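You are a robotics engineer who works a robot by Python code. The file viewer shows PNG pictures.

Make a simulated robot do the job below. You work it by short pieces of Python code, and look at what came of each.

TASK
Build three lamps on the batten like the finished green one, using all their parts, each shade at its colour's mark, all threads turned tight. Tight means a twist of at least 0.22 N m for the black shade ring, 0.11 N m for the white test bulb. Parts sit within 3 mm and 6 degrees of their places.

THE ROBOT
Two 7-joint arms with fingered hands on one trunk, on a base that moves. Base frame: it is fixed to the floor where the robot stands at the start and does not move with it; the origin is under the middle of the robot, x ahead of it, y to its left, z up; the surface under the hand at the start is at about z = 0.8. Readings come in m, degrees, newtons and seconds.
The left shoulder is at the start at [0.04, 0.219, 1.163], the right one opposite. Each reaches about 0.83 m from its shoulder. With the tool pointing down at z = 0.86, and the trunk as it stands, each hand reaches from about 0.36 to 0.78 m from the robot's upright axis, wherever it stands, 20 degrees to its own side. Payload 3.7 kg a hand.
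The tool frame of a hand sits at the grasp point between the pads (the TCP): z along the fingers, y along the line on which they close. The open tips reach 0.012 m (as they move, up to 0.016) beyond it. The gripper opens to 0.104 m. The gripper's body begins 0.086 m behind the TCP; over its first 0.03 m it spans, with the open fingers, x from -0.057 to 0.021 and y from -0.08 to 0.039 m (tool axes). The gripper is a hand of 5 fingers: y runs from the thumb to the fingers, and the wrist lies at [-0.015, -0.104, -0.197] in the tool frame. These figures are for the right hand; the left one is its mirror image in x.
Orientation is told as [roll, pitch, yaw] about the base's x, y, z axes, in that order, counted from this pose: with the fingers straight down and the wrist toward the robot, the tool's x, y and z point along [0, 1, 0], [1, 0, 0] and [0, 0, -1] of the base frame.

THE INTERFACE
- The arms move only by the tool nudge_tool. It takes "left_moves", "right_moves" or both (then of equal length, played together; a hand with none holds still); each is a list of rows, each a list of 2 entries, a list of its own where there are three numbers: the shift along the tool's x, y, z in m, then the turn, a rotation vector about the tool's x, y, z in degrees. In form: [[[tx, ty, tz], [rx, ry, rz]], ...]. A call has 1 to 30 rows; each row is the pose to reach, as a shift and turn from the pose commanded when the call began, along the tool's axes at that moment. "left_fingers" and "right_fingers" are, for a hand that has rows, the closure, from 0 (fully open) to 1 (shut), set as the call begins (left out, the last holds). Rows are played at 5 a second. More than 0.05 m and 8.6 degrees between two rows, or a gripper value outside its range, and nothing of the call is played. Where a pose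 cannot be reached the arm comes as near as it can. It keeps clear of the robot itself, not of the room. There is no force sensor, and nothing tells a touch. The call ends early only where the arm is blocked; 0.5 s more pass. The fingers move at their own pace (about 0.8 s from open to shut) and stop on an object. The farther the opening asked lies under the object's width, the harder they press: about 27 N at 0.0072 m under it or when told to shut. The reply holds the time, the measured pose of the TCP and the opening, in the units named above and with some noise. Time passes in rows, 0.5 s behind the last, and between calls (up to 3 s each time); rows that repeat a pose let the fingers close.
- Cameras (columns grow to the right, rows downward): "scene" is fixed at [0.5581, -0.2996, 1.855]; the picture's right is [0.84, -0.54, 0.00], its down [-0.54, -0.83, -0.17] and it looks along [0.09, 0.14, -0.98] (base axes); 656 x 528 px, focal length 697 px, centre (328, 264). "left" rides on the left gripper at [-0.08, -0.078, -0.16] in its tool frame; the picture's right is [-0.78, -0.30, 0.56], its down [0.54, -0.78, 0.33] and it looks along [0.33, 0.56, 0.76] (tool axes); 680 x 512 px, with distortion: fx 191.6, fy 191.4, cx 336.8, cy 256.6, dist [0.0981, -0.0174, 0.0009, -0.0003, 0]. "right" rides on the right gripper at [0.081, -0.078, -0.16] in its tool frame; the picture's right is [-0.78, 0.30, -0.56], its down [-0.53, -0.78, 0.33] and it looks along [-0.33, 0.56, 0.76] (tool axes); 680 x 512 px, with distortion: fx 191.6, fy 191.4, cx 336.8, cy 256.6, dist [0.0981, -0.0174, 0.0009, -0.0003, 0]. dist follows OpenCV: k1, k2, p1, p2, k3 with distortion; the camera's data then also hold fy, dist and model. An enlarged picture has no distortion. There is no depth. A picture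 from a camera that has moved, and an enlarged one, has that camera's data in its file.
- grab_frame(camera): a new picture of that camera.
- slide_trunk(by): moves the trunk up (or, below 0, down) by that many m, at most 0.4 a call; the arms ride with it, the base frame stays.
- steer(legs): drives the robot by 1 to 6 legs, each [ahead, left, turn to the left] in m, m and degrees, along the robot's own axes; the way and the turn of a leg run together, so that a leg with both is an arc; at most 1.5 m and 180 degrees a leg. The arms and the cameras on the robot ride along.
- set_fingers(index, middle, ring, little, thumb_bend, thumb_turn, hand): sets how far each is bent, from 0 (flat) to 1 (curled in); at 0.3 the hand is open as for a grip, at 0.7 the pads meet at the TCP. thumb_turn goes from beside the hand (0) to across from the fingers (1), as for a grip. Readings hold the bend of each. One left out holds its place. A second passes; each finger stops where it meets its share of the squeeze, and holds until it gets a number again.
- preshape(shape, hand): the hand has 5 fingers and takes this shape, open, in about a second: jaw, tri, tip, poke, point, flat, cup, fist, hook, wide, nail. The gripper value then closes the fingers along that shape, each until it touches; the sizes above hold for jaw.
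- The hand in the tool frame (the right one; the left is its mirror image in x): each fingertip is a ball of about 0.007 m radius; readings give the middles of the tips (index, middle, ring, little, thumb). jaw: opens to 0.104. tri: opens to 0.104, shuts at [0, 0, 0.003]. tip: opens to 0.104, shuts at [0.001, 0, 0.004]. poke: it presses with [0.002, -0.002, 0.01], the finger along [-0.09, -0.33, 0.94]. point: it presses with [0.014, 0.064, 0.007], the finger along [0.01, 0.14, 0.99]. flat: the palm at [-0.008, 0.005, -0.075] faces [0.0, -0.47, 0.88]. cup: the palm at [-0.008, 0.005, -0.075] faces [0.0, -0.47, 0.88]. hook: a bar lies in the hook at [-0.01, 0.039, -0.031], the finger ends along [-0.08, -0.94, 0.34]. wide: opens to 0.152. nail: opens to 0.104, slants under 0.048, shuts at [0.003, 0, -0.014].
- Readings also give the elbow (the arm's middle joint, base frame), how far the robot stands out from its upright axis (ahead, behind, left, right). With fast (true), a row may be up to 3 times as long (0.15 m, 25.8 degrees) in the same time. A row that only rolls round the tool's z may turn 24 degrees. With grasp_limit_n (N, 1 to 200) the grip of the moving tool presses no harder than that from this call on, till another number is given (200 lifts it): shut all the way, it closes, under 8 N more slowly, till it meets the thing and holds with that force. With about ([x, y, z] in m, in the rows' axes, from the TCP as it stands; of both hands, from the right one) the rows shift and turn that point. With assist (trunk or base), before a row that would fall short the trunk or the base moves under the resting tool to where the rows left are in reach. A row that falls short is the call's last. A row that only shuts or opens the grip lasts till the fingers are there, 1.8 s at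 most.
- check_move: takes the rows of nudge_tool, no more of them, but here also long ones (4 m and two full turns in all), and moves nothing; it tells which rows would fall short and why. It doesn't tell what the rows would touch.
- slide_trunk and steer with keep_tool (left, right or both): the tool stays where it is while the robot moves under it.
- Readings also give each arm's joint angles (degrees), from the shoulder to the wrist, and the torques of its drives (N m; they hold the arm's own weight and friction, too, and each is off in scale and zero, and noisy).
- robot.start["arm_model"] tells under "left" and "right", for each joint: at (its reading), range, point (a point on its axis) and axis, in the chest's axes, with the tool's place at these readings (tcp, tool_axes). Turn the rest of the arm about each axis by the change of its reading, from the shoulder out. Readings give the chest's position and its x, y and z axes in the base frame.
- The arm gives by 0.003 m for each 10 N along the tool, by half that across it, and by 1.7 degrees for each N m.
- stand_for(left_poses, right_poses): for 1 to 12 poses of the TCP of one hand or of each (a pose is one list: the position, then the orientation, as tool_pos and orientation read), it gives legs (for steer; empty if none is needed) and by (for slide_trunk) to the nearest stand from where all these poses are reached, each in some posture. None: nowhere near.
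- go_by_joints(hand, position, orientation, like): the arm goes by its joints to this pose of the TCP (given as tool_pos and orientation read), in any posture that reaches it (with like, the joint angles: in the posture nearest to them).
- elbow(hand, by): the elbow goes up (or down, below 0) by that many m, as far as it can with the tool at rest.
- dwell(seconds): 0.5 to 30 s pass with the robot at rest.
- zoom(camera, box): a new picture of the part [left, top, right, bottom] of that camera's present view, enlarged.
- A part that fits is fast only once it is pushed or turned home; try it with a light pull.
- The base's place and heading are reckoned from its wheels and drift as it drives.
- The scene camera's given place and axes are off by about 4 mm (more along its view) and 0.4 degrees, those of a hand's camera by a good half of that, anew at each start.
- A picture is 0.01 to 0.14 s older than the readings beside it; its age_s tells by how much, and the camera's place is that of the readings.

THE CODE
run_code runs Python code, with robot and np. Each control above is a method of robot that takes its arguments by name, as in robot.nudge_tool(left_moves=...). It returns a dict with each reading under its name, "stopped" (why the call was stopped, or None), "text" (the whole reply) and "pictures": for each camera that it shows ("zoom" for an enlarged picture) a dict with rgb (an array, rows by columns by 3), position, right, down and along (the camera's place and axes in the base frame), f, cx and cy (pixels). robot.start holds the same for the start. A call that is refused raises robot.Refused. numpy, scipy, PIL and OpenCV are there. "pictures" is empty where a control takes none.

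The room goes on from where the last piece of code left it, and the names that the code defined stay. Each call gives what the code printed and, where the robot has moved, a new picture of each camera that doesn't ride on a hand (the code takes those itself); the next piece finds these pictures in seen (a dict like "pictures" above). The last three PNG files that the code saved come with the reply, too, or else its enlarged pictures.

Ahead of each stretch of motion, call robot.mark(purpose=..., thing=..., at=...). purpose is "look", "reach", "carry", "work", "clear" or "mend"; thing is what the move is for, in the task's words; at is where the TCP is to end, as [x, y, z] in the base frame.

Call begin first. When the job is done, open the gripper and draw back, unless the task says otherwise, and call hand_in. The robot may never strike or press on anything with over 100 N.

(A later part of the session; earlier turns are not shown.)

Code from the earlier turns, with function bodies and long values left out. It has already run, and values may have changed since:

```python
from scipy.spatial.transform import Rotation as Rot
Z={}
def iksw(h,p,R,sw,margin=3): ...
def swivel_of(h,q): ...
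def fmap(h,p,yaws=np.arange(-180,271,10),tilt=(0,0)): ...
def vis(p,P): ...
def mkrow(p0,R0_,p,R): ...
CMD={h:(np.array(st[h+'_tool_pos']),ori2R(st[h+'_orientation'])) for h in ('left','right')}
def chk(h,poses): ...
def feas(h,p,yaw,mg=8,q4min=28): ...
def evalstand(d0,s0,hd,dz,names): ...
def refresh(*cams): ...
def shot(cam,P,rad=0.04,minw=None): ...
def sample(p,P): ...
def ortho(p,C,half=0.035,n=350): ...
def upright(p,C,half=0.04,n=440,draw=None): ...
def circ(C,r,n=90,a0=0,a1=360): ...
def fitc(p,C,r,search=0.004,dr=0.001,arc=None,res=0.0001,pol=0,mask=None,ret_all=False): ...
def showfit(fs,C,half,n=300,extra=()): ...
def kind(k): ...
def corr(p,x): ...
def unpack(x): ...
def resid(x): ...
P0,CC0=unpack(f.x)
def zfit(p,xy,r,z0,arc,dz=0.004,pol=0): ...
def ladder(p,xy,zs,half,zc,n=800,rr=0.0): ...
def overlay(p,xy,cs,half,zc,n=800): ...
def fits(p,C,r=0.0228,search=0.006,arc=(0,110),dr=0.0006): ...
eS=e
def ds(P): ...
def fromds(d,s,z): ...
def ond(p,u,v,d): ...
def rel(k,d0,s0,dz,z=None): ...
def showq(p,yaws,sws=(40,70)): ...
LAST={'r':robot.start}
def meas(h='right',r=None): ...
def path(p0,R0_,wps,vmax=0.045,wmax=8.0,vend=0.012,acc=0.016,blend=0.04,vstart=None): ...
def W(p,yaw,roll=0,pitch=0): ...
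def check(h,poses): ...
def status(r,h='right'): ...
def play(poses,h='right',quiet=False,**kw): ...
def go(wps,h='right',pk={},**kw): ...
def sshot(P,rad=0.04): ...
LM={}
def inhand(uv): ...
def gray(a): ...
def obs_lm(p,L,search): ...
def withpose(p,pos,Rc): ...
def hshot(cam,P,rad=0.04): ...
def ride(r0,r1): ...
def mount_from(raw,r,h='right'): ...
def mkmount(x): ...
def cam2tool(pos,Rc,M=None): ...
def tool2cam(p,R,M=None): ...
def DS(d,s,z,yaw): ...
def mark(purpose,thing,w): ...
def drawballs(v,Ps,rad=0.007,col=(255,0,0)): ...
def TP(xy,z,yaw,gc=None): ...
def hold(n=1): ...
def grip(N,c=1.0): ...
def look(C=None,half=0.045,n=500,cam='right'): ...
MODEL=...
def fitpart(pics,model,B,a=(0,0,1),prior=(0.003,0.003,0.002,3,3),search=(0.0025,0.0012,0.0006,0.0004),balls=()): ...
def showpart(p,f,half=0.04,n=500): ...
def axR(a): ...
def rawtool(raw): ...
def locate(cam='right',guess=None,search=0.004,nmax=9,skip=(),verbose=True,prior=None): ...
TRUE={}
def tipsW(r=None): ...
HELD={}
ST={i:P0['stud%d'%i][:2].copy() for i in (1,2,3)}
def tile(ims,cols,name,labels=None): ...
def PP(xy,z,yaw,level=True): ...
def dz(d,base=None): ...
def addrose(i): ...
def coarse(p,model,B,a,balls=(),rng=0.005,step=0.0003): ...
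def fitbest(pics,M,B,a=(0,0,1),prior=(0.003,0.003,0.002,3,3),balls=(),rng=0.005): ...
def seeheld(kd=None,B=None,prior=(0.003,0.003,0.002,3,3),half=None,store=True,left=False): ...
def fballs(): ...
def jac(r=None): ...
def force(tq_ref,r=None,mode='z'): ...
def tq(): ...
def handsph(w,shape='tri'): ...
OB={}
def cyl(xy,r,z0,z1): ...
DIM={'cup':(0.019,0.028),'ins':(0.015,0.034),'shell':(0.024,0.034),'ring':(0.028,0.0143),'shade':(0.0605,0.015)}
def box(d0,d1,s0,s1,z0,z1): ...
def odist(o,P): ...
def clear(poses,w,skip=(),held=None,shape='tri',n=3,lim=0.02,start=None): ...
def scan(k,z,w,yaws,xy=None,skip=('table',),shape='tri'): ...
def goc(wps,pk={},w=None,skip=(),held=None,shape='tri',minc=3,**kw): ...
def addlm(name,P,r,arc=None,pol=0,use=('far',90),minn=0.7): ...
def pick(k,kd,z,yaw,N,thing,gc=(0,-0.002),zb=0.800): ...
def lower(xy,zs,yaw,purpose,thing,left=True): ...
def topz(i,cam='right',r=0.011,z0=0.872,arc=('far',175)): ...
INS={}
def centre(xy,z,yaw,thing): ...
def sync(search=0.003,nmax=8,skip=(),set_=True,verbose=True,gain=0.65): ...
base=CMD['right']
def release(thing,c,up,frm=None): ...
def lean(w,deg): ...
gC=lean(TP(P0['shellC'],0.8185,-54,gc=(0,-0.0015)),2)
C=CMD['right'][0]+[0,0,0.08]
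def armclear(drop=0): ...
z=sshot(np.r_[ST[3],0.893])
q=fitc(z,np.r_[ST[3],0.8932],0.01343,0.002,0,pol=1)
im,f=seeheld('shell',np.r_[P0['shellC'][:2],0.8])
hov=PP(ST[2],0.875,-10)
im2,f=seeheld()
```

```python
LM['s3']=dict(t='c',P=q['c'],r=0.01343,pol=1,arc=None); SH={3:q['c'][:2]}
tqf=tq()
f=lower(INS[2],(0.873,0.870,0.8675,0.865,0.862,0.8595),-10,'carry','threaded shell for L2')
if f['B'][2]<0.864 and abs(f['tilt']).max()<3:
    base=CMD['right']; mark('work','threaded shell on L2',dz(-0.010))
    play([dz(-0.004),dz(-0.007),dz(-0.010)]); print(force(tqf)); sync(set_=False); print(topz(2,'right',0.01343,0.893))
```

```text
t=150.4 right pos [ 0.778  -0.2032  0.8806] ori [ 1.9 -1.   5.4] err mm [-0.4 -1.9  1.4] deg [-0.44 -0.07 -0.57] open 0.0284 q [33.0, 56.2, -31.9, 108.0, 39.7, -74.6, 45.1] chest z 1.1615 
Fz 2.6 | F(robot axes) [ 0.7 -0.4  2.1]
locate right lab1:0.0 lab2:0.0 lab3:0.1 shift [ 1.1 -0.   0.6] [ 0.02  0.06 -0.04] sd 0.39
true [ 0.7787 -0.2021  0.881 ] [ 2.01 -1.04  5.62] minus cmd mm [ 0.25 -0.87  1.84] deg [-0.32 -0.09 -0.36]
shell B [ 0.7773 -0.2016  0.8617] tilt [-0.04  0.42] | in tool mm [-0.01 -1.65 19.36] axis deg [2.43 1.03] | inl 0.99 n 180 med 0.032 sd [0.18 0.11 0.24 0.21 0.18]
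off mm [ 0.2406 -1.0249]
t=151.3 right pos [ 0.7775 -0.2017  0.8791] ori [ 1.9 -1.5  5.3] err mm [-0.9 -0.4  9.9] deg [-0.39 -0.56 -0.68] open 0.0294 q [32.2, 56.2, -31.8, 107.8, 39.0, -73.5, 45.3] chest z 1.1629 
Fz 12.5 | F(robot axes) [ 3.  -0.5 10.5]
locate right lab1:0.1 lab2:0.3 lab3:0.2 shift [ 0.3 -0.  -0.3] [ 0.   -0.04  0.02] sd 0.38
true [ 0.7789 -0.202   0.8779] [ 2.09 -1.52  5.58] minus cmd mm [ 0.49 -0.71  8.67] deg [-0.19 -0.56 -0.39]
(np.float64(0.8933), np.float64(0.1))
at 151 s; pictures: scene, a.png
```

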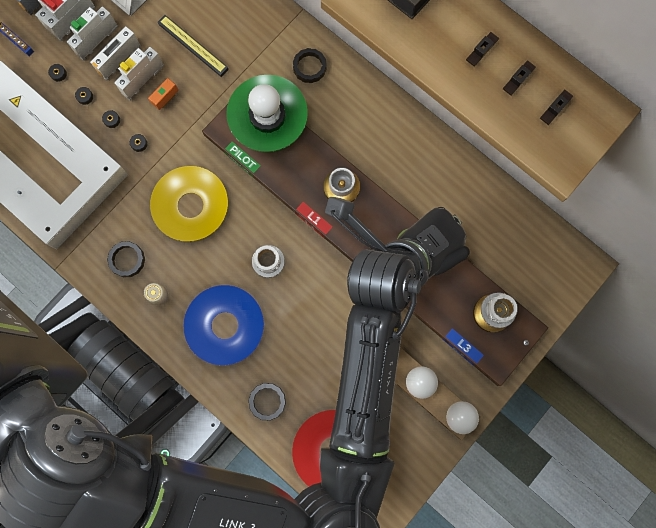

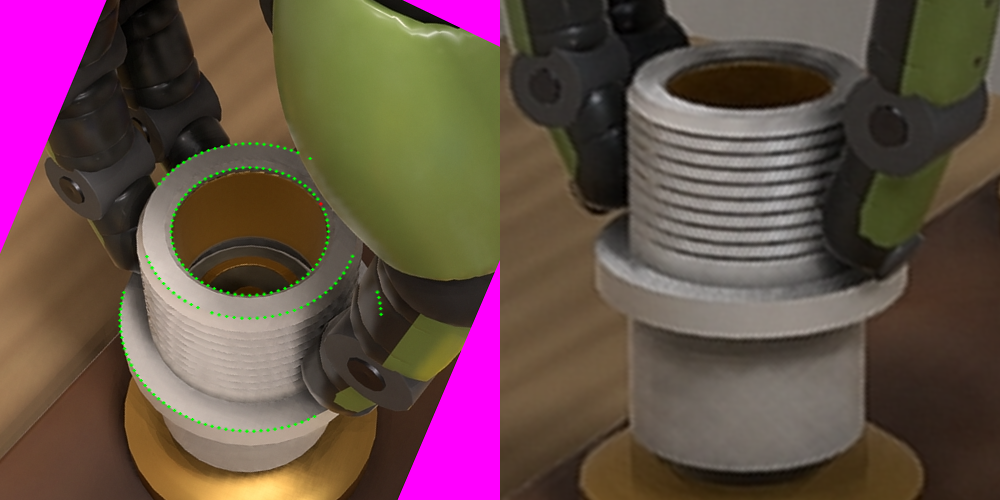

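```python
play([dz(-0.003,base),dz(0.002,base),dz(0.0045,base)]); print(force(tqf)); sync(set_=False); print(topz(2,'right',0.01343,0.893))
OB['L2']+= [cyl(ST[2],0.025,0.86,0.866),cyl(ST[2],0.0195,0.86,0.894)]
scan('yellow',0.816,0.145,range(-15,136,15),shape='wide')
scan('L2',0.882,0.145,range(-45,91,15),xy=ST[2],shape='wide')
zz=hshot('left',np.r_[P0['yellow'][:2],0.81],0.07)
tile([overlay(zz,P0['yellow'],[(0.0602,0.8147),(0.0602,0.8125),(0.0202,0.802),(0.03,0.802)],0.07,0.81,900)],1,'a.png')
```

```text
t=152.2 right pos [ 0.7777 -0.2026  0.8796] ori [ 2.1 -0.9  5.7] err mm [-0.7 -1.3 -4.1] deg [-0.25  0.05 -0.27] open 0.029 q [32.7, 56.3, -31.7, 108.1, 40.2, -74.3, 44.8] chest z 1.1624 
Fz -5.6 | F(robot axes) [-0.7 -1.5 -4.9]
locate right lab1:0.1 lab2:0.2 lab3:0.1 shift [ 0.9  0.2 -0.4] [ 0.01 -0.01 -0.04] sd 0.38
true [ 0.7789 -0.2019  0.8795] [ 2.33 -0.85  5.9 ] minus cmd mm [ 0.5  -0.66 -4.18] deg [-0.03  0.12 -0.07]
(np.float64(0.8934), np.float64(0.0))
yellow -15 margin [-1, 0, 7] q4 123 {'batten': 4, 'ringA': 13}
yellow 0 margin [8, 10, 16] q4 127 {'batten': 1, 'ringA': 11}
yellow 15 margin [14, 14, 14] q4 129 {'batten': 1, 'pilot': 16}
yellow 30 margin [14, 14, 14] q4 129 {'batten': 3, 'pilot': 15}
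yellow 45 margin [16, 16, 16] q4 127 {'batten': 10}
yellow 60 margin [19, 19, 19] q4 124 {'batten': 17}
yellow 75 margin [23, 23, 23] q4 120 {}
yellow 90 margin [29, 29, 29] q4 114 {}
yellow 105 margin [26, 35, 35] q4 108 {}
yellow 120 margin [20, 35, 41] q4 102 {}
yellow 135 margin [12, 28, 43] q4 96 {}
L2 -45 margin [9, 14, 22] q4 105 {}
L2 -30 margin [17, 23, 33] q4 107 {}
L2 -15 margin [24, 33, 36] q4 107 {}
L2 0 margin [30, 38, 38] q4 105 {}
L2 15 margin [33, 42, 42] q4 101 {}
L2 30 margin [32, 46, 47] q4 96 {}
L2 45 margin [29, 43, 54] q4 89 {}
L2 60 margin [24, 37, 51] q4 81 {}
L2 75 margin [17, 29, 41] q4 72 {}
L2 90 margin [10, 21, 31] q4 62 {}
at 152 s; pictures: scene, a.png
```

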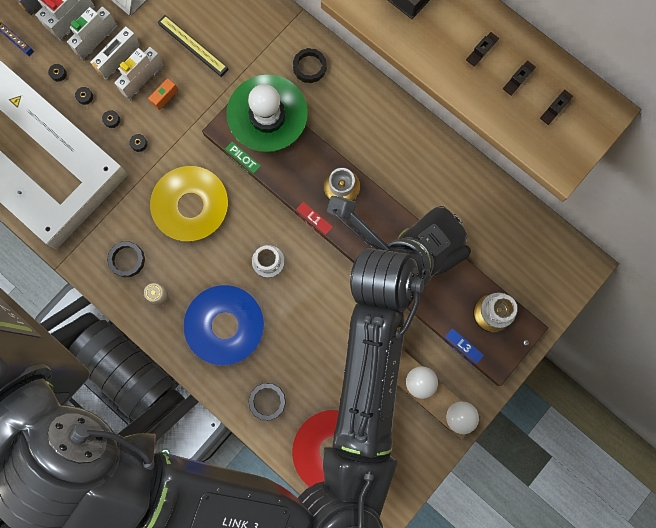

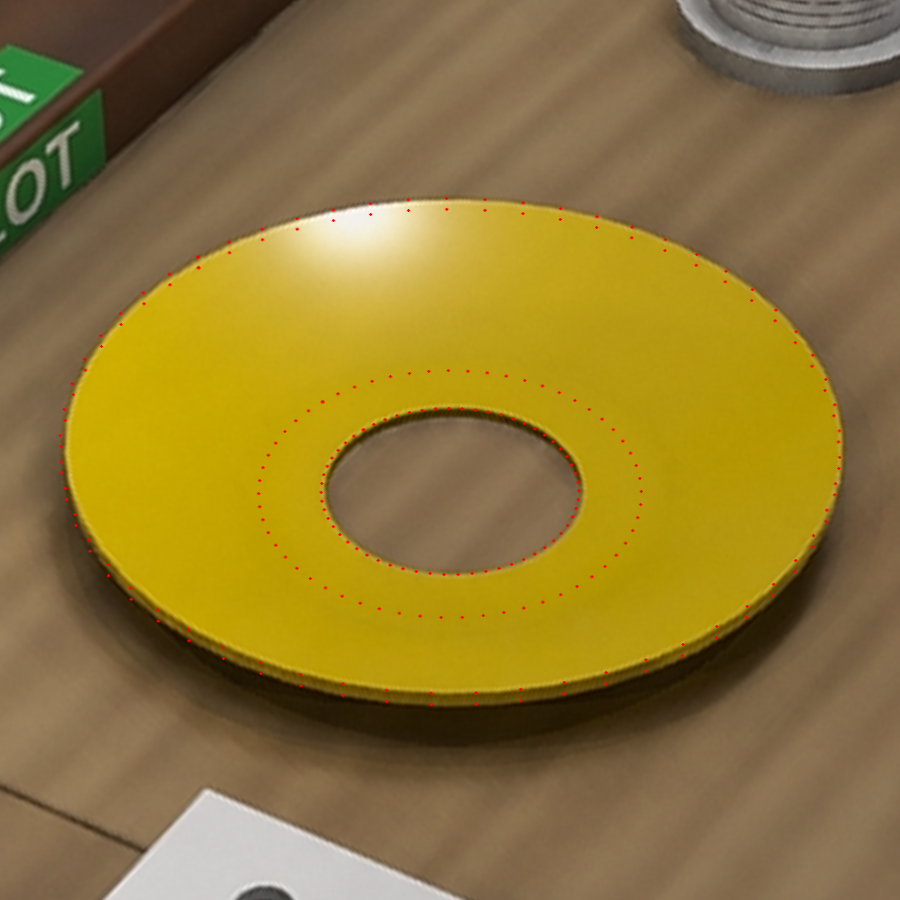

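```python
release('threaded shell on L2',0.44,0.05,frm=dz(0.0005,base))
hov=TP(P0['yellow'],0.835,72,gc=(-0.003,0))
mark('reach','yellow shade',hov)
r=robot.preshape(shape='wide',hand='right'); LAST['r']=r; print(r['right_fingertips'],r['right_bend'],r['right_opening'])
goc([DS(0.60,-0.27,0.925,35),TP(P0['yellow'],0.885,70),hov],pk=dict(vend=0.006,acc=0.014,blend=0.04),w=0.145,shape='wide',fingers=0.09)
r=LAST['r']; print(r['right_fingertips'],r['right_bend'],r['right_opening'])
sync(); T=tipsW()
tile([drawballs(look(np.r_[P0['yellow'][:2],0.83],0.1,700)[1],T),drawballs(look(np.r_[P0['yellow'][:2],0.84],0.1,700,'left')[1],T)],2,'a.png')
```

```text
[[0.0059, 0.0811, -0.0135], [-0.0113, 0.0801, -0.0105], [-0.028, 0.0752, -0.0123], [-0.046, 0.0686, -0.0283], [-0.001, -0.0824, -0.0137]] [0.15, 0.18, 0.2, 0.13, 0.0, 1.0] 0.1503
rows 14 clear {'pilot': 16, 'yellow': 17}
t=158.1 right pos [0.522  0.0508 0.836 ] ori [-0.4  0.2 87.5] err mm [-0.9  0.8  1. ] deg [-0.22 -0.39 -0.49] open 0.139 q [36.7, 34.2, -57.8, 124.1, 52.2, -71.8, -0.9] chest z 1.1621 
[[0.006, 0.0754, -0.0086], [-0.0109, 0.0759, -0.0071], [-0.0283, 0.0776, -0.0107], [-0.044, 0.0717, -0.0316], [0.0001, -0.0769, -0.0084]] [0.2, 0.2, 0.18, 0.08, 0.0, 1.0] 0.139
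locate right insA:0.1 shift [-0.6 -1.5 -0. ] [ 0.02 -0.01  0.03] sd 0.88
true [0.5212 0.0514 0.8347] [-0.2   0.24 87.73] minus cmd mm [-1.75  1.43 -0.32] deg [-0.25 -0.19 -0.26]
at 158 s; pictures: scene, a.png
```

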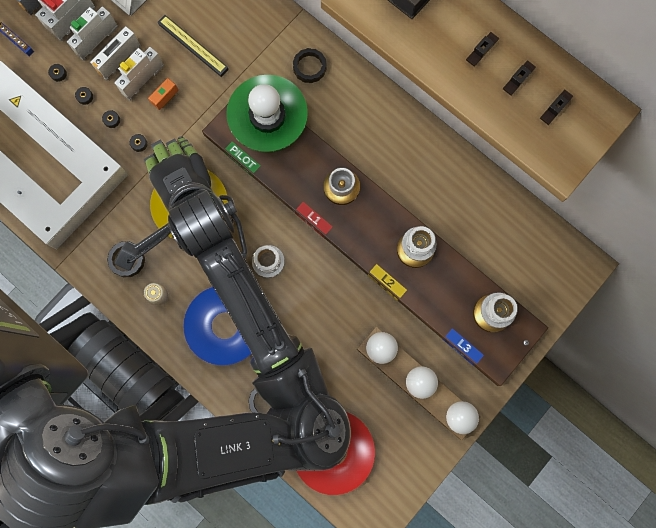

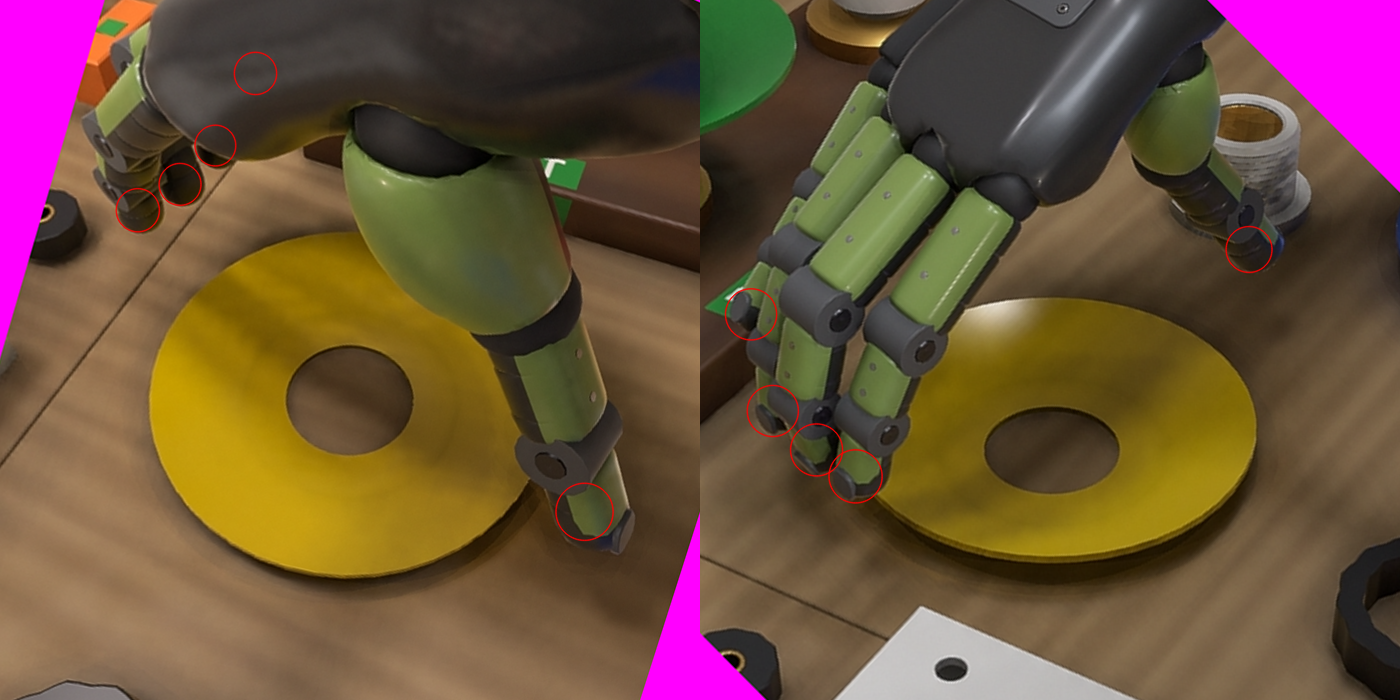

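```python
g=TP(P0['yellow'],0.8082,72,gc=(-0.003,0)); mark('reach','yellow shade',g)
goc([g],pk=dict(vend=0.004,acc=0.008),quiet=True)
grip(8); LM.pop('yellow'); OB.pop('yellow'); sync(set_=False)
MODEL['shade']=[(0.0602,0.0147,'far',60,0),(0.0602,0.0125,'near',85,0),(0.0202,0.002,'near',90,0),(0.0202,0.0,'far',70,0)]
im,f=seeheld('shade',np.r_[P0['yellow'][:2],0.8]); T=tipsW()
tile([im,drawballs(look(np.r_[P0['yellow'][:2],0.82],0.085,700,'left')[1],T)],2,'a.png')
```

```text
t=160.9 right pos [0.5239 0.0495 0.8102] ori [-0.2 -0.3 87.9] err mm [ 1.  -0.5  2. ] deg [ 0.29 -0.21 -0.09] open 0.1072 q [34.2, 34.9, -58.9, 121.6, 51.0, -67.6, -4.0] chest z 1.1621 
[[0.0058, 0.0622, 0.0017], [-0.0108, 0.0617, 0.0024], [-0.0276, 0.0575, -0.0003], [-0.042, 0.0526, -0.0166], [0.0011, -0.0665, -0.0015]] [0.27, 0.29, 0.31, 0.35, 0.36, 0.96]
locate right insA:0.1 shift [-0.6 -2.  -0. ] [ 0.02 -0.01  0.03] sd 0.92
true [0.5223 0.0508 0.8104] [-0.1  -0.42 88.21] minus cmd mm [-0.59  0.74  2.22] deg [ 0.41 -0.12  0.22]
shade B [0.526  0.0472 0.8005] tilt [0.18 0.37] | in tool mm [-3.76 -3.5   9.9 ] axis deg [-0.27  0.79] | inl 0.97 n 174 med 0.076 sd [0.11 0.1  0.21 0.21 0.17]
at 161 s; pictures: scene, a.png
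```

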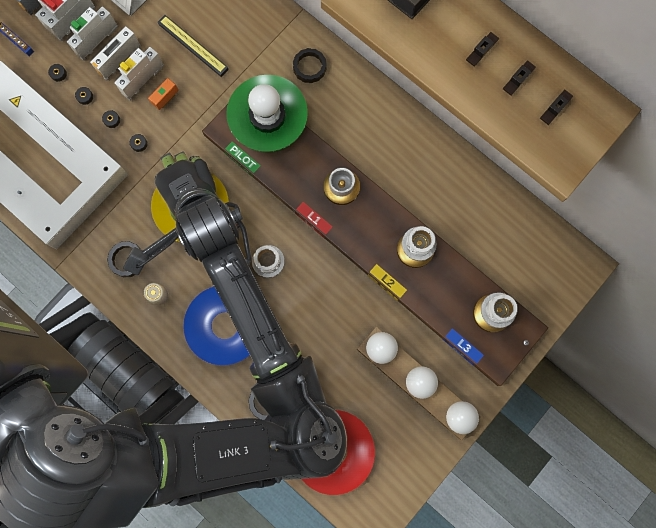

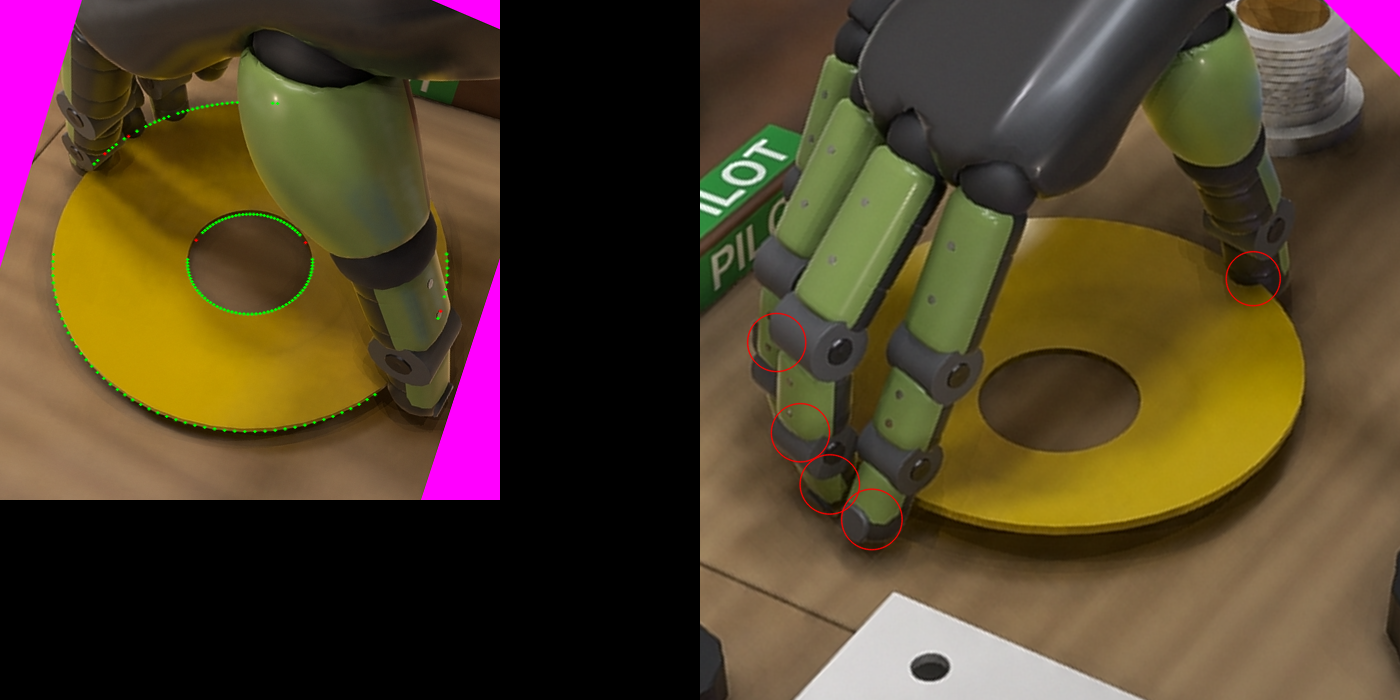

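```python
mark('carry','yellow shade',PP(ST[2],0.90,35))
r=play([dz(0.006),dz(0.015)]); print(r['right_fingertips'],r['right_bend']); sync(set_=False)
im,f=seeheld(prior=(0.003,0.003,0.003,5,5))
tile([im,drawballs(look(f['B']+[0,0,0.02],0.085,700,'left')[1],tipsW())],2,'a.png')
```

```text
t=161.8 right pos [0.5251 0.0501 0.8235] ori [-0.2  0.2 87.8] err mm [2.2 0.1 0.3] deg [-0.21 -0.19 -0.19] open 0.0897 q [35.8, 34.5, -58.3, 122.5, 52.1, -69.9, -2.7] chest z 1.1621 
[[0.0061, 0.0461, 0.0047], [-0.011, 0.0512, 0.004], [-0.0274, 0.0548, 0.001], [-0.0426, 0.0494, -0.0151], [-0.0001, -0.0459, 0.0053]] [0.39, 0.36, 0.33, 0.39, 0.35, 0.98]
locate right insA:0.1 shift [-0.5 -1.5  0. ] [ 0.02 -0.01  0.03] sd 0.88
true [0.5231 0.0507 0.8216] [ 0.07  0.06 88.01] minus cmd mm [ 0.14  0.7  -1.63] deg [-0.06  0.07  0.03]
shade B [0.5312 0.0493 0.8111] tilt [ 0.39 -0.79] | in tool mm [-8.18 -1.11 10.46] axis deg [-0.35 -0.83] | inl 0.85 n 66 med 0.130 sd [0.33 0.26 0.63 0.4  0.43]
at 166 s; pictures: scene, a.png
```

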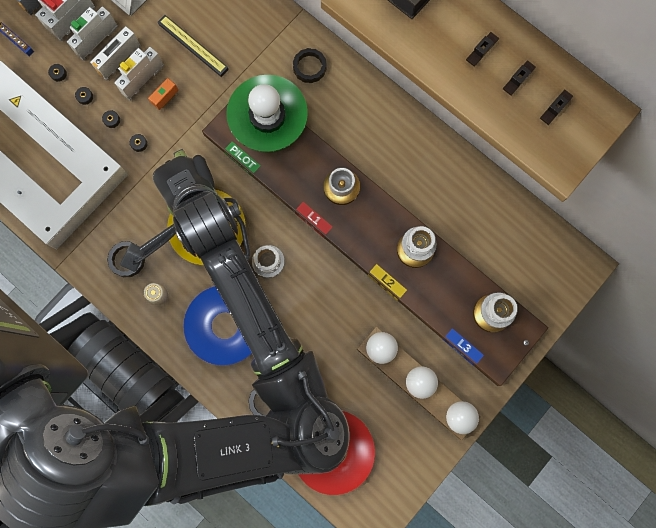

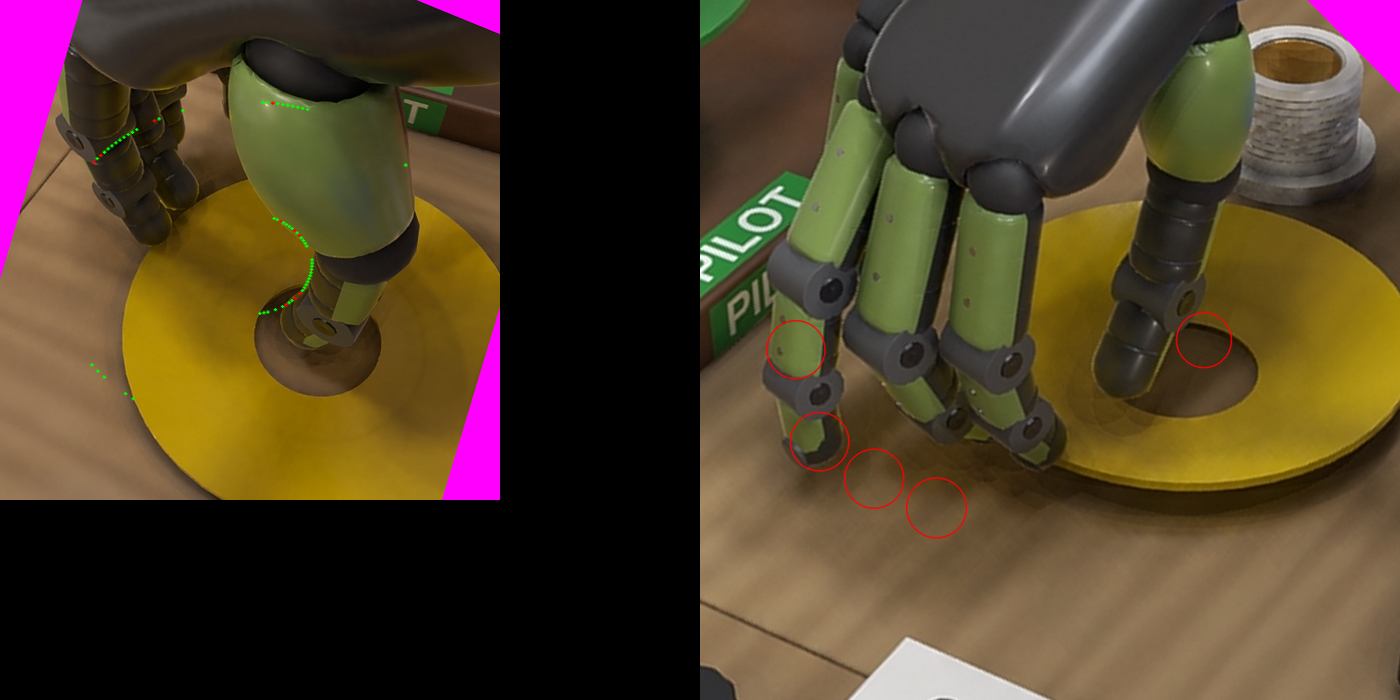

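```python
w=dz(0.025); mark('mend','yellow shade',w)
play([dz(0.012),w],quiet=True); r=play(hold(1),fingers=0.09); print(r['right_fingertips'],r['right_bend'])
sync(); refresh('scene')
z=hshot('right',np.r_[P0['yellow'][:2]-0.04*eS[:2],0.81],0.09)
q=fitc(z,np.r_[P0['yellow'][:2]-0.04*eS[:2],0.802],0.0202,0.016,0); print(ds(q['c']),q['n'],q['rms'])
f=fitbest(z,MODEL['shade'],np.r_[q['c'][:2],0.8],balls=fballs()); print(ds(f['B']),f['tilt'],f['inl'],f['n'])
zl=hshot('left',f['B']+[0,0,0.02],0.1)
tile([showpart(z,f,0.09,700),drawballs(upright(zl,f['B']+[0,0,0.02],0.1,700),tipsW())],2,'a.png')
```

```text
t=168.7 right pos [0.5242 0.0503 0.8474] ori [-0.1  0.2 87.9] err mm [ 1.3  0.3 -0.8] deg [-0.2  -0.09 -0.09] open 0.1393 q [38.3, 34.3, -56.9, 124.9, 54.4, -73.2, -0.5] chest z 1.1621 
[[0.0062, 0.0761, -0.0082], [-0.0109, 0.0759, -0.0073], [-0.0279, 0.0773, -0.0114], [-0.0441, 0.0722, -0.0307], [-0.0001, -0.0768, -0.0095]] [0.19, 0.21, 0.18, 0.08, 0.0, 1.0]
locate right insA:0.1 shift [-1.1 -2.4 -0.3] [ 0.03 -0.03  0.05] sd 1.0
true [0.5231 0.0504 0.8491] [ 0.06  0.06 88.06] minus cmd mm [0.22 0.41 0.9 ] deg [-0.06  0.07  0.07]
[ 0.5102 -0.1436  0.802 ] 70 3.7135584354711154e-05
[ 0.5096 -0.1436  0.8012] [1.023  0.3472] 0.9303482587064676 201
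at 169 s; pictures: scene, a.png
```

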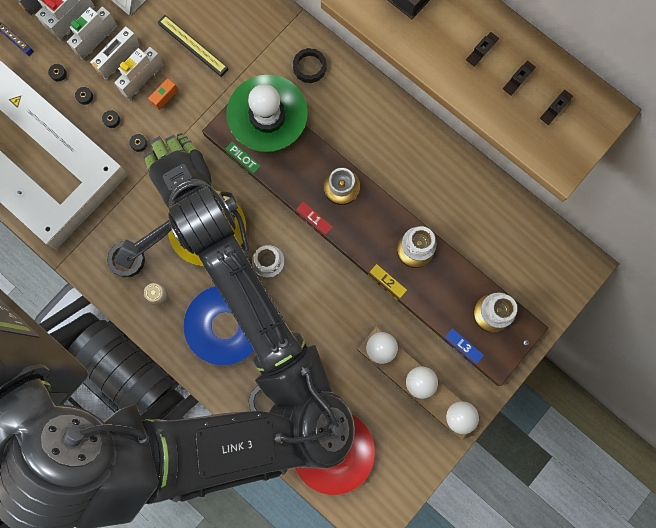

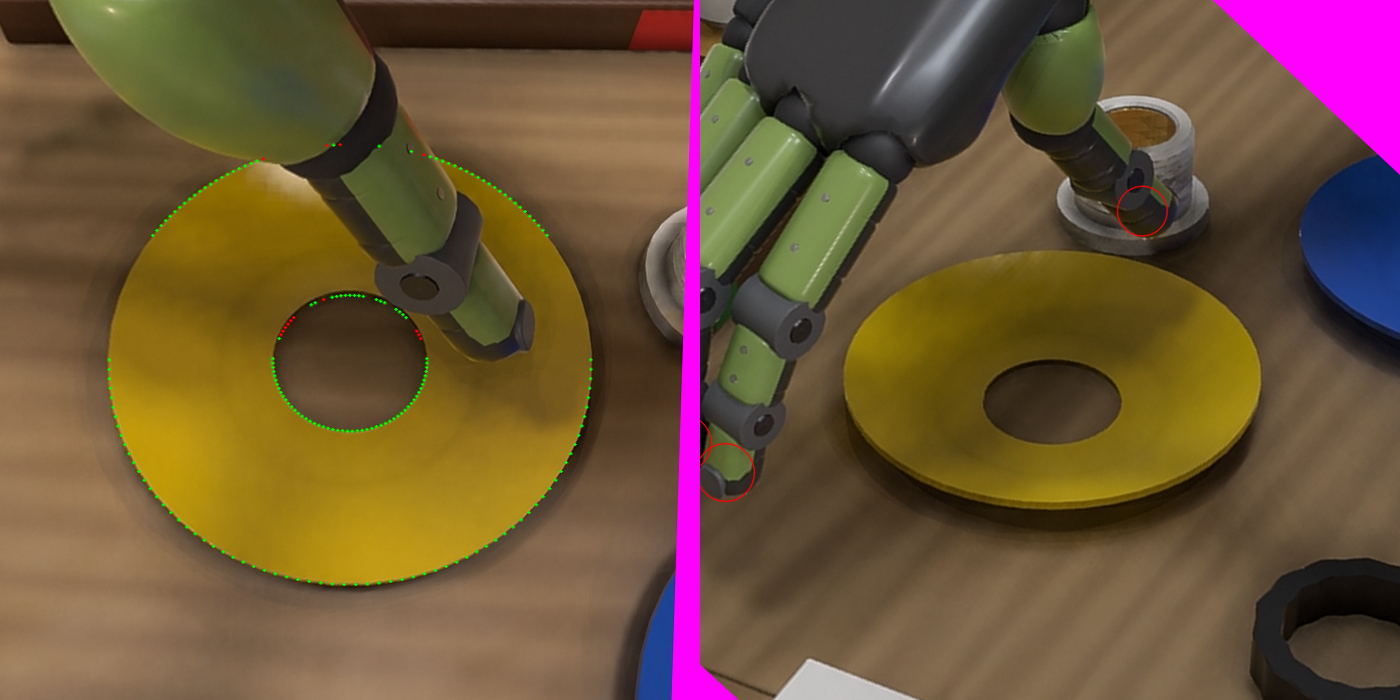

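```python
P0['yellow']=np.r_[q['c'][:2],0.802]; OB['yellow']=[cyl(P0['yellow'],0.0605,0.8,0.815)]
def pitch(w,a): return (w[0],w[1]@Rot.from_euler('x',a,degrees=True).as_matrix())
g=pitch(TP(P0['yellow'],0.8070,75,gc=(-0.003,-0.001)),-2.2); hov=dz(0.018,g)
mark('mend','yellow shade',g)
goc([dz(0.036,g),hov],pk=dict(vend=0.005,acc=0.012,blend=0.015),w=0.139,shape='wide',minc=-3)
sync()
z=hshot('right',P0['yellow'],0.05); q=fitc(z,P0['yellow'],0.0202,0.003,0); print('seen',(q['c']-P0['yellow'])*1000); P0['yellow']=q['c']
g=pitch(TP(P0['yellow'],0.8070,75,gc=(-0.003,-0.001)),-2.2)
goc([g],pk=dict(vend=0.004,acc=0.008),quiet=True); tqf=tq()
grip(10,0.26); print(force(tqf)); OB.pop('yellow'); sync(set_=False)
im,f=seeheld('shade',np.r_[P0['yellow'][:2],0.8]); T=tipsW(); print(T)
tile([im,drawballs(look(T[4],0.025,500)[1],T),drawballs(look(T[4],0.025,500,'left')[1],T),drawballs(look(T[0],0.025,500,'left')[1],T)],2,'a.png')
```

```text
rows 5 clear {'yellow': 7, 'table': 11, 'blue': 17, 'shellA': 19}
t=170.2 right pos [0.5271 0.0037 0.8255] ori [-0.  -2.3 90.5] err mm [0.1 0.3 0.5] deg [ 0.1   0.   -0.49] open 0.1394 q [32.1, 45.0, -54.3, 126.3, 60.2, -63.6, -11.1] chest z 1.1621 
locate right insA:0.3 shellA:0.5 lab1:0.3 pbulb:0.5 shift [-0.5 -0.8 -0.1] [ 0.03 -0.01  0.09] sd 0.21
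true [0.5257 0.0037 0.8252] [ 0.15 -2.23 90.72] minus cmd mm [-1.3   0.27  0.17] deg [ 0.02  0.15 -0.26]
seen [-0.7809 -0.2699  0.    ]
t=172.6 right pos [0.5268 0.0023 0.8077] ori [-0.1 -2.1 90.9] err mm [ 0.6 -0.9  0.7] deg [-0.1  -0.1  -0.09] open 0.1141 q [30.5, 44.7, -55.5, 124.3, 59.0, -61.4, -13.2] chest z 1.1609 
[[0.0051, 0.0632, 0.0011], [-0.011, 0.0625, 0.0021], [-0.0273, 0.0592, -0.0003], [-0.0425, 0.0568, -0.0186], [-0.0004, -0.0649, -0.002]] [0.28, 0.29, 0.31, 0.31, 0.11, 0.97]
Fz 2.1 | F(robot axes) [1.5 1.7 0.2]
locate right insA:0.2 shellA:0.0 pbulb:0.1 shift [-0.9 -2.2  0.8] [ 0.01 -0.09  0.09] sd 0.22
true [0.5256 0.0036 0.8067] [ 0.12 -2.16 91.1 ] minus cmd mm [-0.59  0.43 -0.31] deg [-0.05  0.12  0.12]
shade B [0.5289 0.0007 0.8001] tilt [0.2  0.67] | in tool mm [-3.2  -3.15  6.44] axis deg [-0.09  2.82] | inl 0.94 n 172 med 0.067 sd [0.11 0.11 0.21 0.2  0.16]
[[ 0.5193  0.0667  0.808 ]
 [ 0.5354  0.0663  0.8069]
 [ 0.5518  0.0632  0.8092]
 [ 0.5671  0.0605  0.8273]
 [ 0.5273 -0.0613  0.8062]]
at 173 s; pictures: scene, a.png
```

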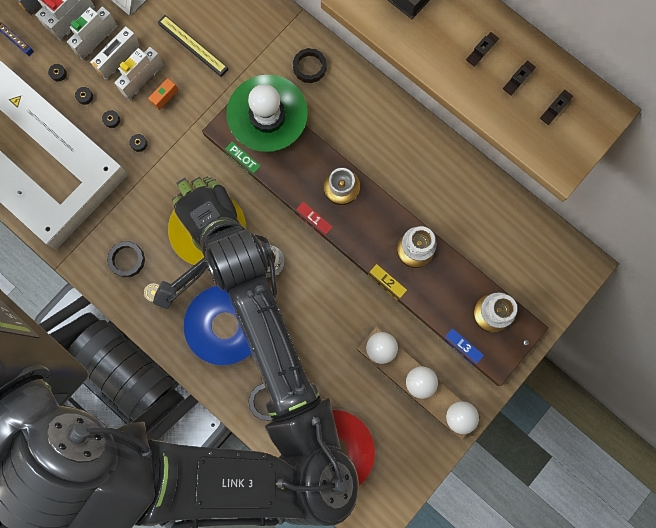

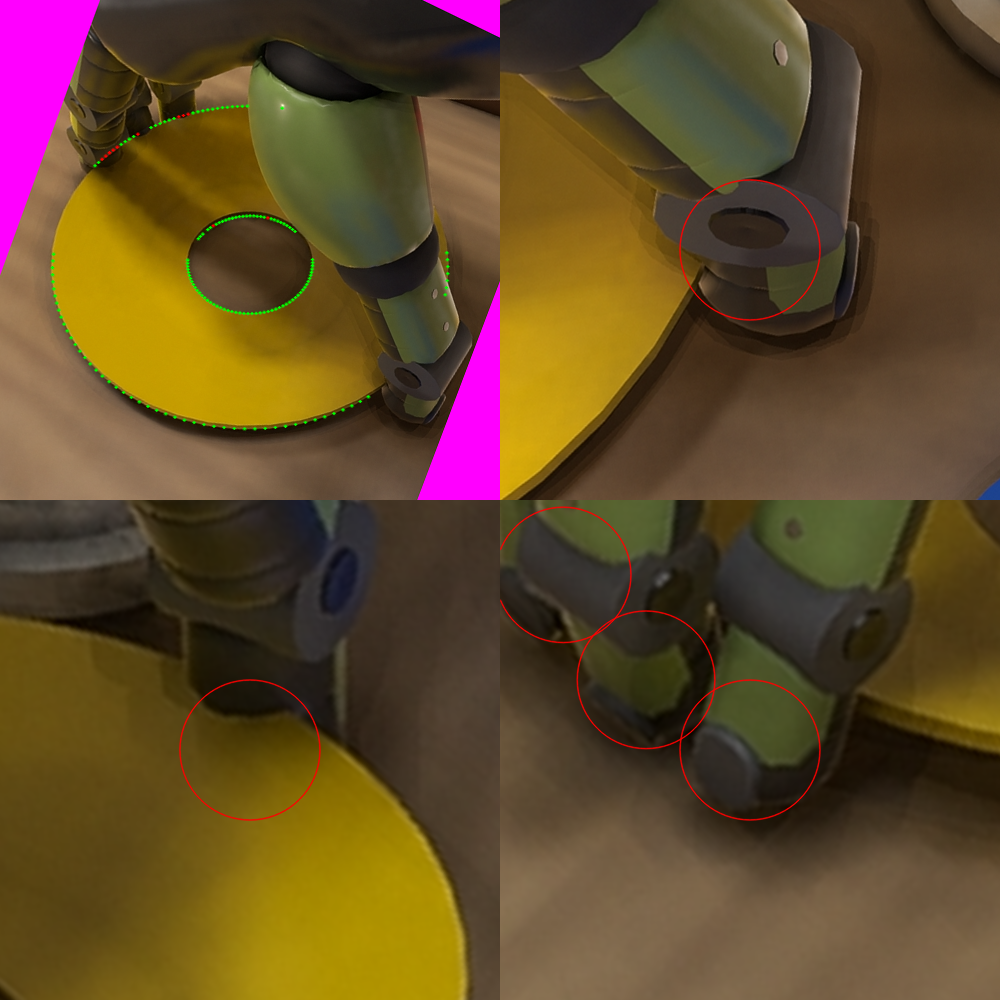

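```python
mark('carry','yellow shade',PP(ST[2],0.90,35))
r=play([dz(0.003),dz(0.007),dz(0.013)]); print(r['right_fingertips'],r['right_bend']); sync(set_=False)
im,f=seeheld(prior=(0.003,0.003,0.003,5,5))
tile([im,drawballs(look(f['B']+[0,0,0.02],0.085,700,'left')[1],tipsW())],2,'a.png')
```

```text
t=173.7 right pos [0.5268 0.0029 0.8198] ori [ 0.  -2.1 90.9] err mm [ 0.6 -0.3 -0.2] deg [-0.1  -0.   -0.09] open 0.1145 q [31.6, 45.0, -54.8, 125.6, 60.0, -62.9, -12.1] chest z 1.1609 
[[0.0072, 0.0604, 0.0016], [-0.0111, 0.0607, 0.0033], [-0.0271, 0.0562, 0.0003], [-0.0431, 0.054, -0.0186], [0.0003, -0.0651, -0.0027]] [0.29, 0.29, 0.32, 0.34, 0.03, 0.97]
locate right insA:0.1 shellA:0.2 pbulb:0.2 shift [ 0.4 -1.9  0.8] [ 0.02 -0.09  0.02] sd 0.24
true [0.5258 0.0034 0.8188] [ 0.13 -2.16 91.09] minus cmd mm [-0.44  0.26 -1.19] deg [-0.04  0.13  0.11]
shade B [ 0.5318 -0.0002  0.8097] tilt [-3.22 -0.91] | in tool mm [-5.92 -4.1   8.92] axis deg [3.37 1.32] | inl 0.86 n 125 med 0.089 sd [0.15 0.14 0.29 0.29 0.23]
at 174 s; pictures: scene, a.png
```

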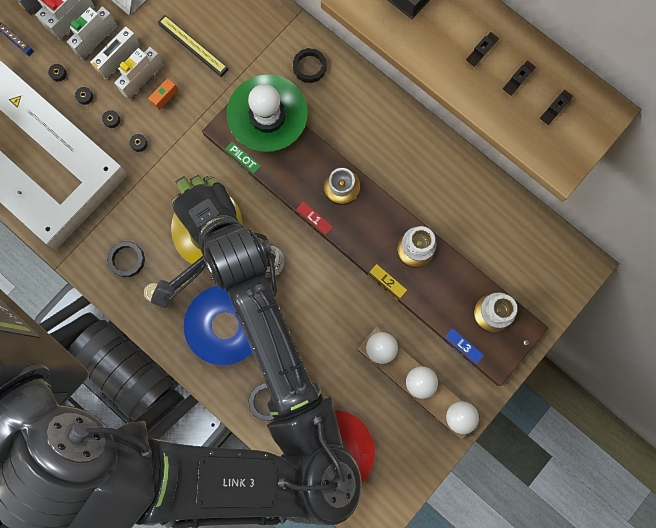

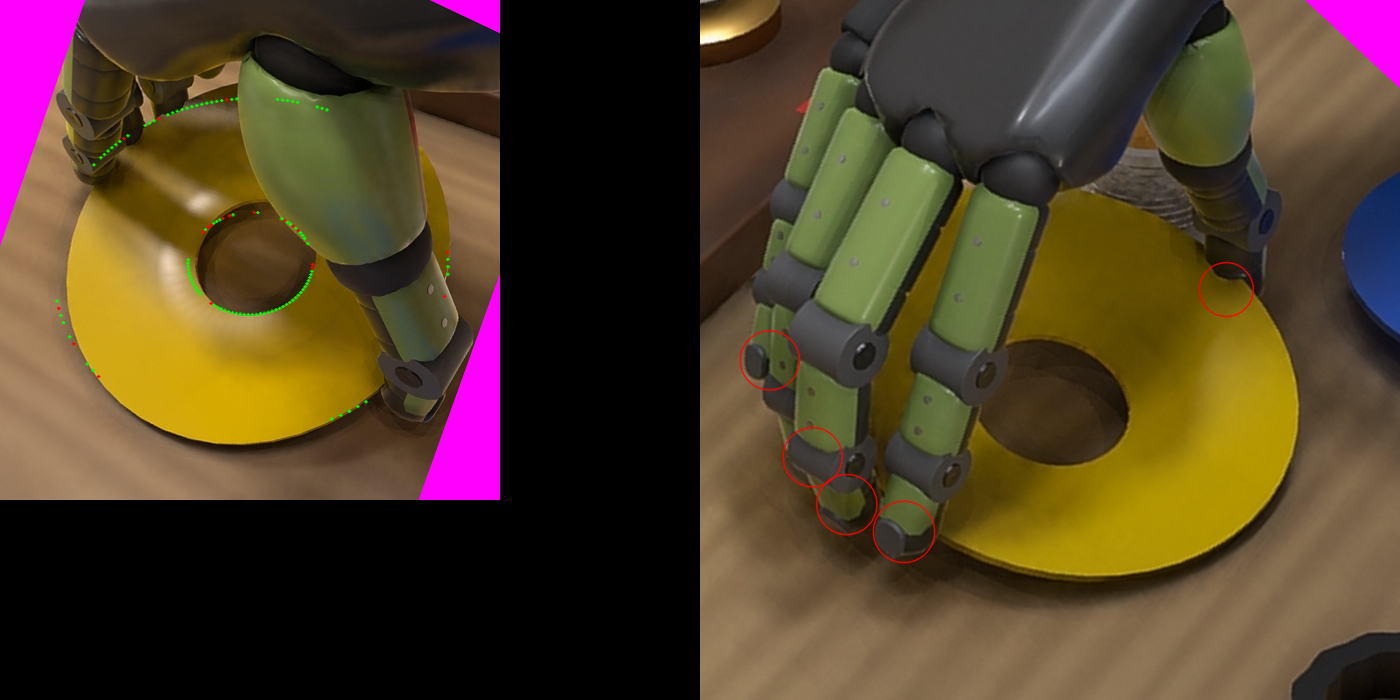

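```python
p,R=TRUE['p']; C=p+R@np.array([-0.005,-0.004,0.0]); zr=hshot('right',C,0.08); zl=hshot('left',C,0.08); best=None
for a in (10,14,18,22):
    ax=R@np.array([np.sin(np.radians(a)),0,-np.cos(np.radians(a))])
    for dzz in (0,-0.003):
        f=fitbest([zr,zl],MODEL['shade'],C-ax*0.0135+[0,0,dzz+0.005],ax,prior=(0.004,0.004,0.004,6,6),balls=fballs())
        if best is None or f['inl']*f['n']>best['inl']*best['n']: best=f
f=best; print(f['B'],f['tilt'],f['inl'],f['n'],R.T@(f['B']-p),np.degrees(R.T@f['a']))
rim=f['B']+f['a']*0.0136+0.0602*circ([0,0,0],1,73)@f['R'].T; print('lowest rim',rim[:,2].min())
T=tipsW()
for i in (0,1,2,3,4):
    d=T[i]-f['B']; h=d@f['a']; print(i,'radius %.4f height over rim middle %.4f'%(np.linalg.norm(d-h*f['a']),h-0.0136))
tile([showpart(zr,f,0.08,600),showpart(zl,f,0.08,600),drawballs(look(T[1],0.03,600)[1],T),drawballs(look(T[1],0.03,600,'left')[1],T)],2,'a.png')
```

```text
[ 0.5334 -0.0007  0.8117] [-18.9743   0.6311] 0.9241379310344827 290 [-0.0075 -0.0046  0.0069] [ 17.8276   2.9801 -54.37  ]
lowest rim 0.8060057645998221
0 radius 0.0656 height over rim middle -0.0006
1 radius 0.0652 height over rim middle -0.0079
2 radius 0.0641 height over rim middle -0.0102
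3 radius 0.0713 height over rim middle 0.0026
4 radius 0.0612 height over rim middle -0.0052
at 174 s; pictures: a.png
```

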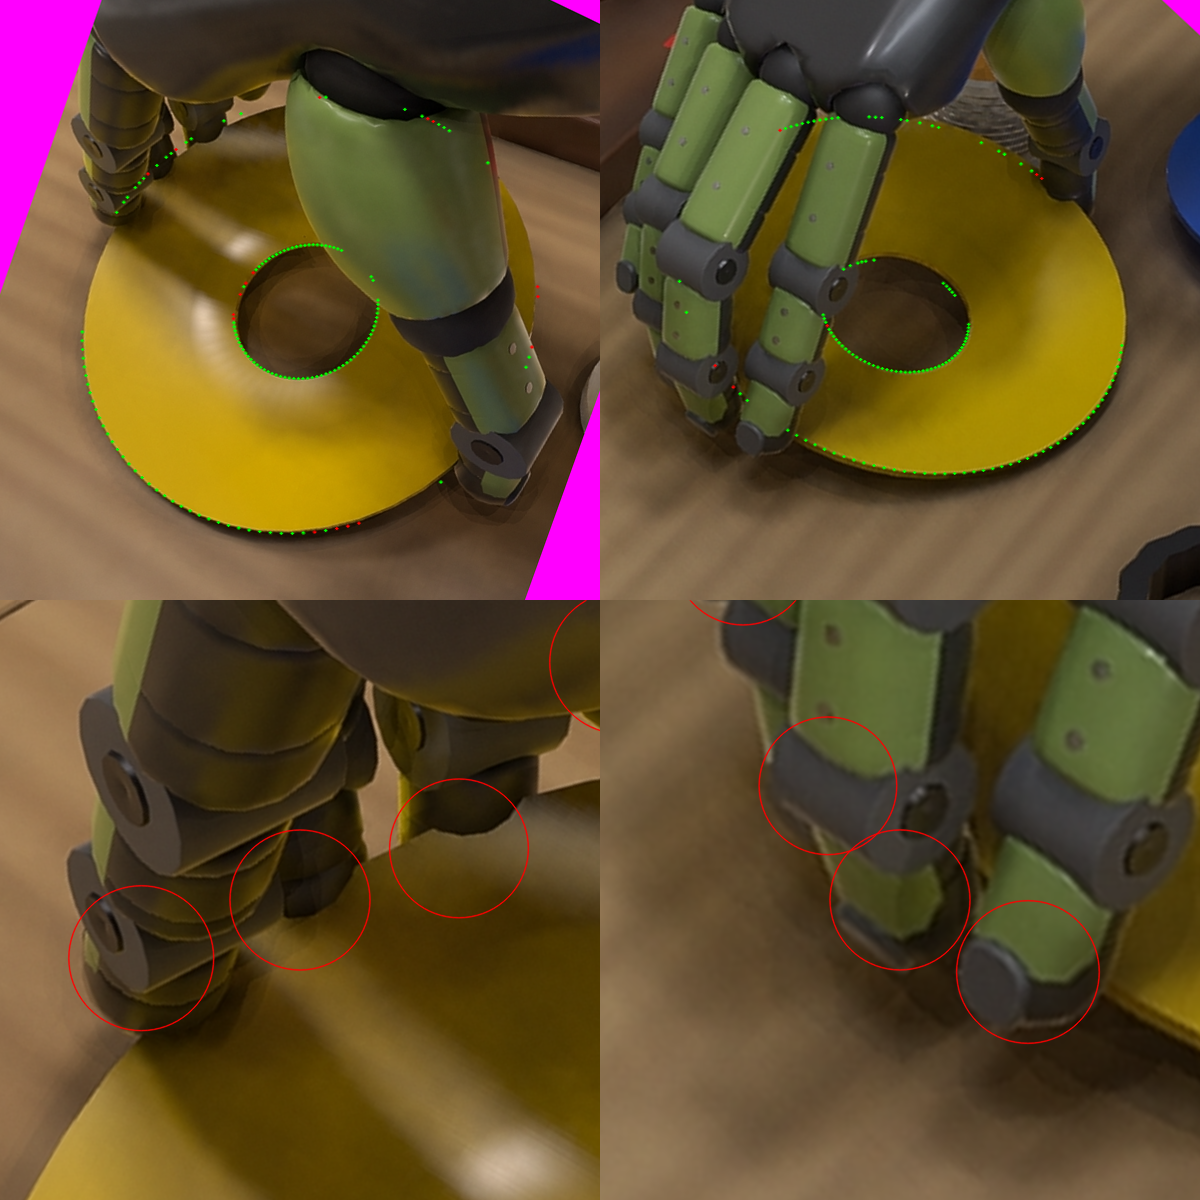

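```python
HELD.update(kind='shade',B=R.T@(f['B']-p),a=R.T@f['a'])
refresh('scene'); q=fitc(sshot(np.r_[ST[2],0.893]),np.r_[ST[2],0.8932],0.01343,0.002,0,pol=1); SH[2]=q['c'][:2]; print('L2 shell',(SH[2]-ST[2])*1000,q['n'])
def heldclear(pl,r_,h_,skip=()):
    out={}
    for p,R in pl:
        B=p+R@HELD['B']; Ra=axR(R@HELD['a']); P=np.vstack([B+circ([0,0,z_],rr,24)@Ra.T for rr,z_ in ((0.02,0),(0.032,0),(0.046,0.006),(r_,h_-0.002))])
        for k,os_ in OB.items():
            d=min(odist(o,P).min() for o in os_)
            if d<0.02 and k not in skip: out[k]=min(out.get(k,99),round(d*1000))
    return out
hov=PP(SH[2],0.901,35)
wps=[PP(P0['yellow'],0.875,72),PP(fromds(0.60,-0.30,0),0.915,50),PP(SH[2],0.918,35),hov]
pk=dict(vstart=0.006,vend=0.005,acc=0.008,vmax=0.032,wmax=6,blend=0.03)
pl=path(*CMD['right'],wps,**pk); print(heldclear(pl,0.0602,0.0147))
mark('carry','yellow shade',hov)
goc(wps,pk=pk,w=0.121,shape='wide',skip=('table',))
r=LAST['r']; print(r['right_fingertips']); sync(); im,f=seeheld(prior=(0.003,0.003,0.003,5,5),left=True); print('off shell mm',(f['B'][:2]-SH[2])*1000)
tile([im],1,'a.png')
```

```text
L2 shell [0.2252 0.0889] 71
{'table': 7, 'L2': 7}
rows 18 clear {}
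t=177.6 right pos [ 0.778  -0.1963  0.9094] ori [18.  -2.9 50.6] err mm [ 2.  -1.8 -0.8] deg [-0.16 -0.07  0.08] open 0.1097 q [43.3, 57.1, -32.3, 81.0, 95.9, -70.9, -22.4] chest z 1.1617 
[[0.0078, 0.0569, 0.0032], [-0.0109, 0.0608, 0.0041], [-0.0284, 0.0589, 0.0012], [-0.0425, 0.0524, -0.0167], [-0.0001, -0.068, -0.0022]]
locate right lab2:0.2 lab1:0.4 shellA:0.4 pbulb:0.3 labP:0.6 shift [-0.9 -1.4 -0.2] [-0.12 -0.1   0.09] sd 0.35
true [ 0.7782 -0.1942  0.9093] [18.12 -2.94 50.78] minus cmd mm [ 2.18  0.29 -0.91] deg [-0.06 -0.    0.27]
shade B [ 0.7791 -0.2034  0.9001] tilt [-0.39 -0.26] | in tool mm [-8.92 -7.01  6.36] axis deg [17.93  2.49] | inl 0.93 n 262 med 0.110 sd [0.05 0.06 0.04 0.06 0.06]
off shell mm [ 1.8178 -2.538 ]
at 178 s; pictures: scene, a.png
```

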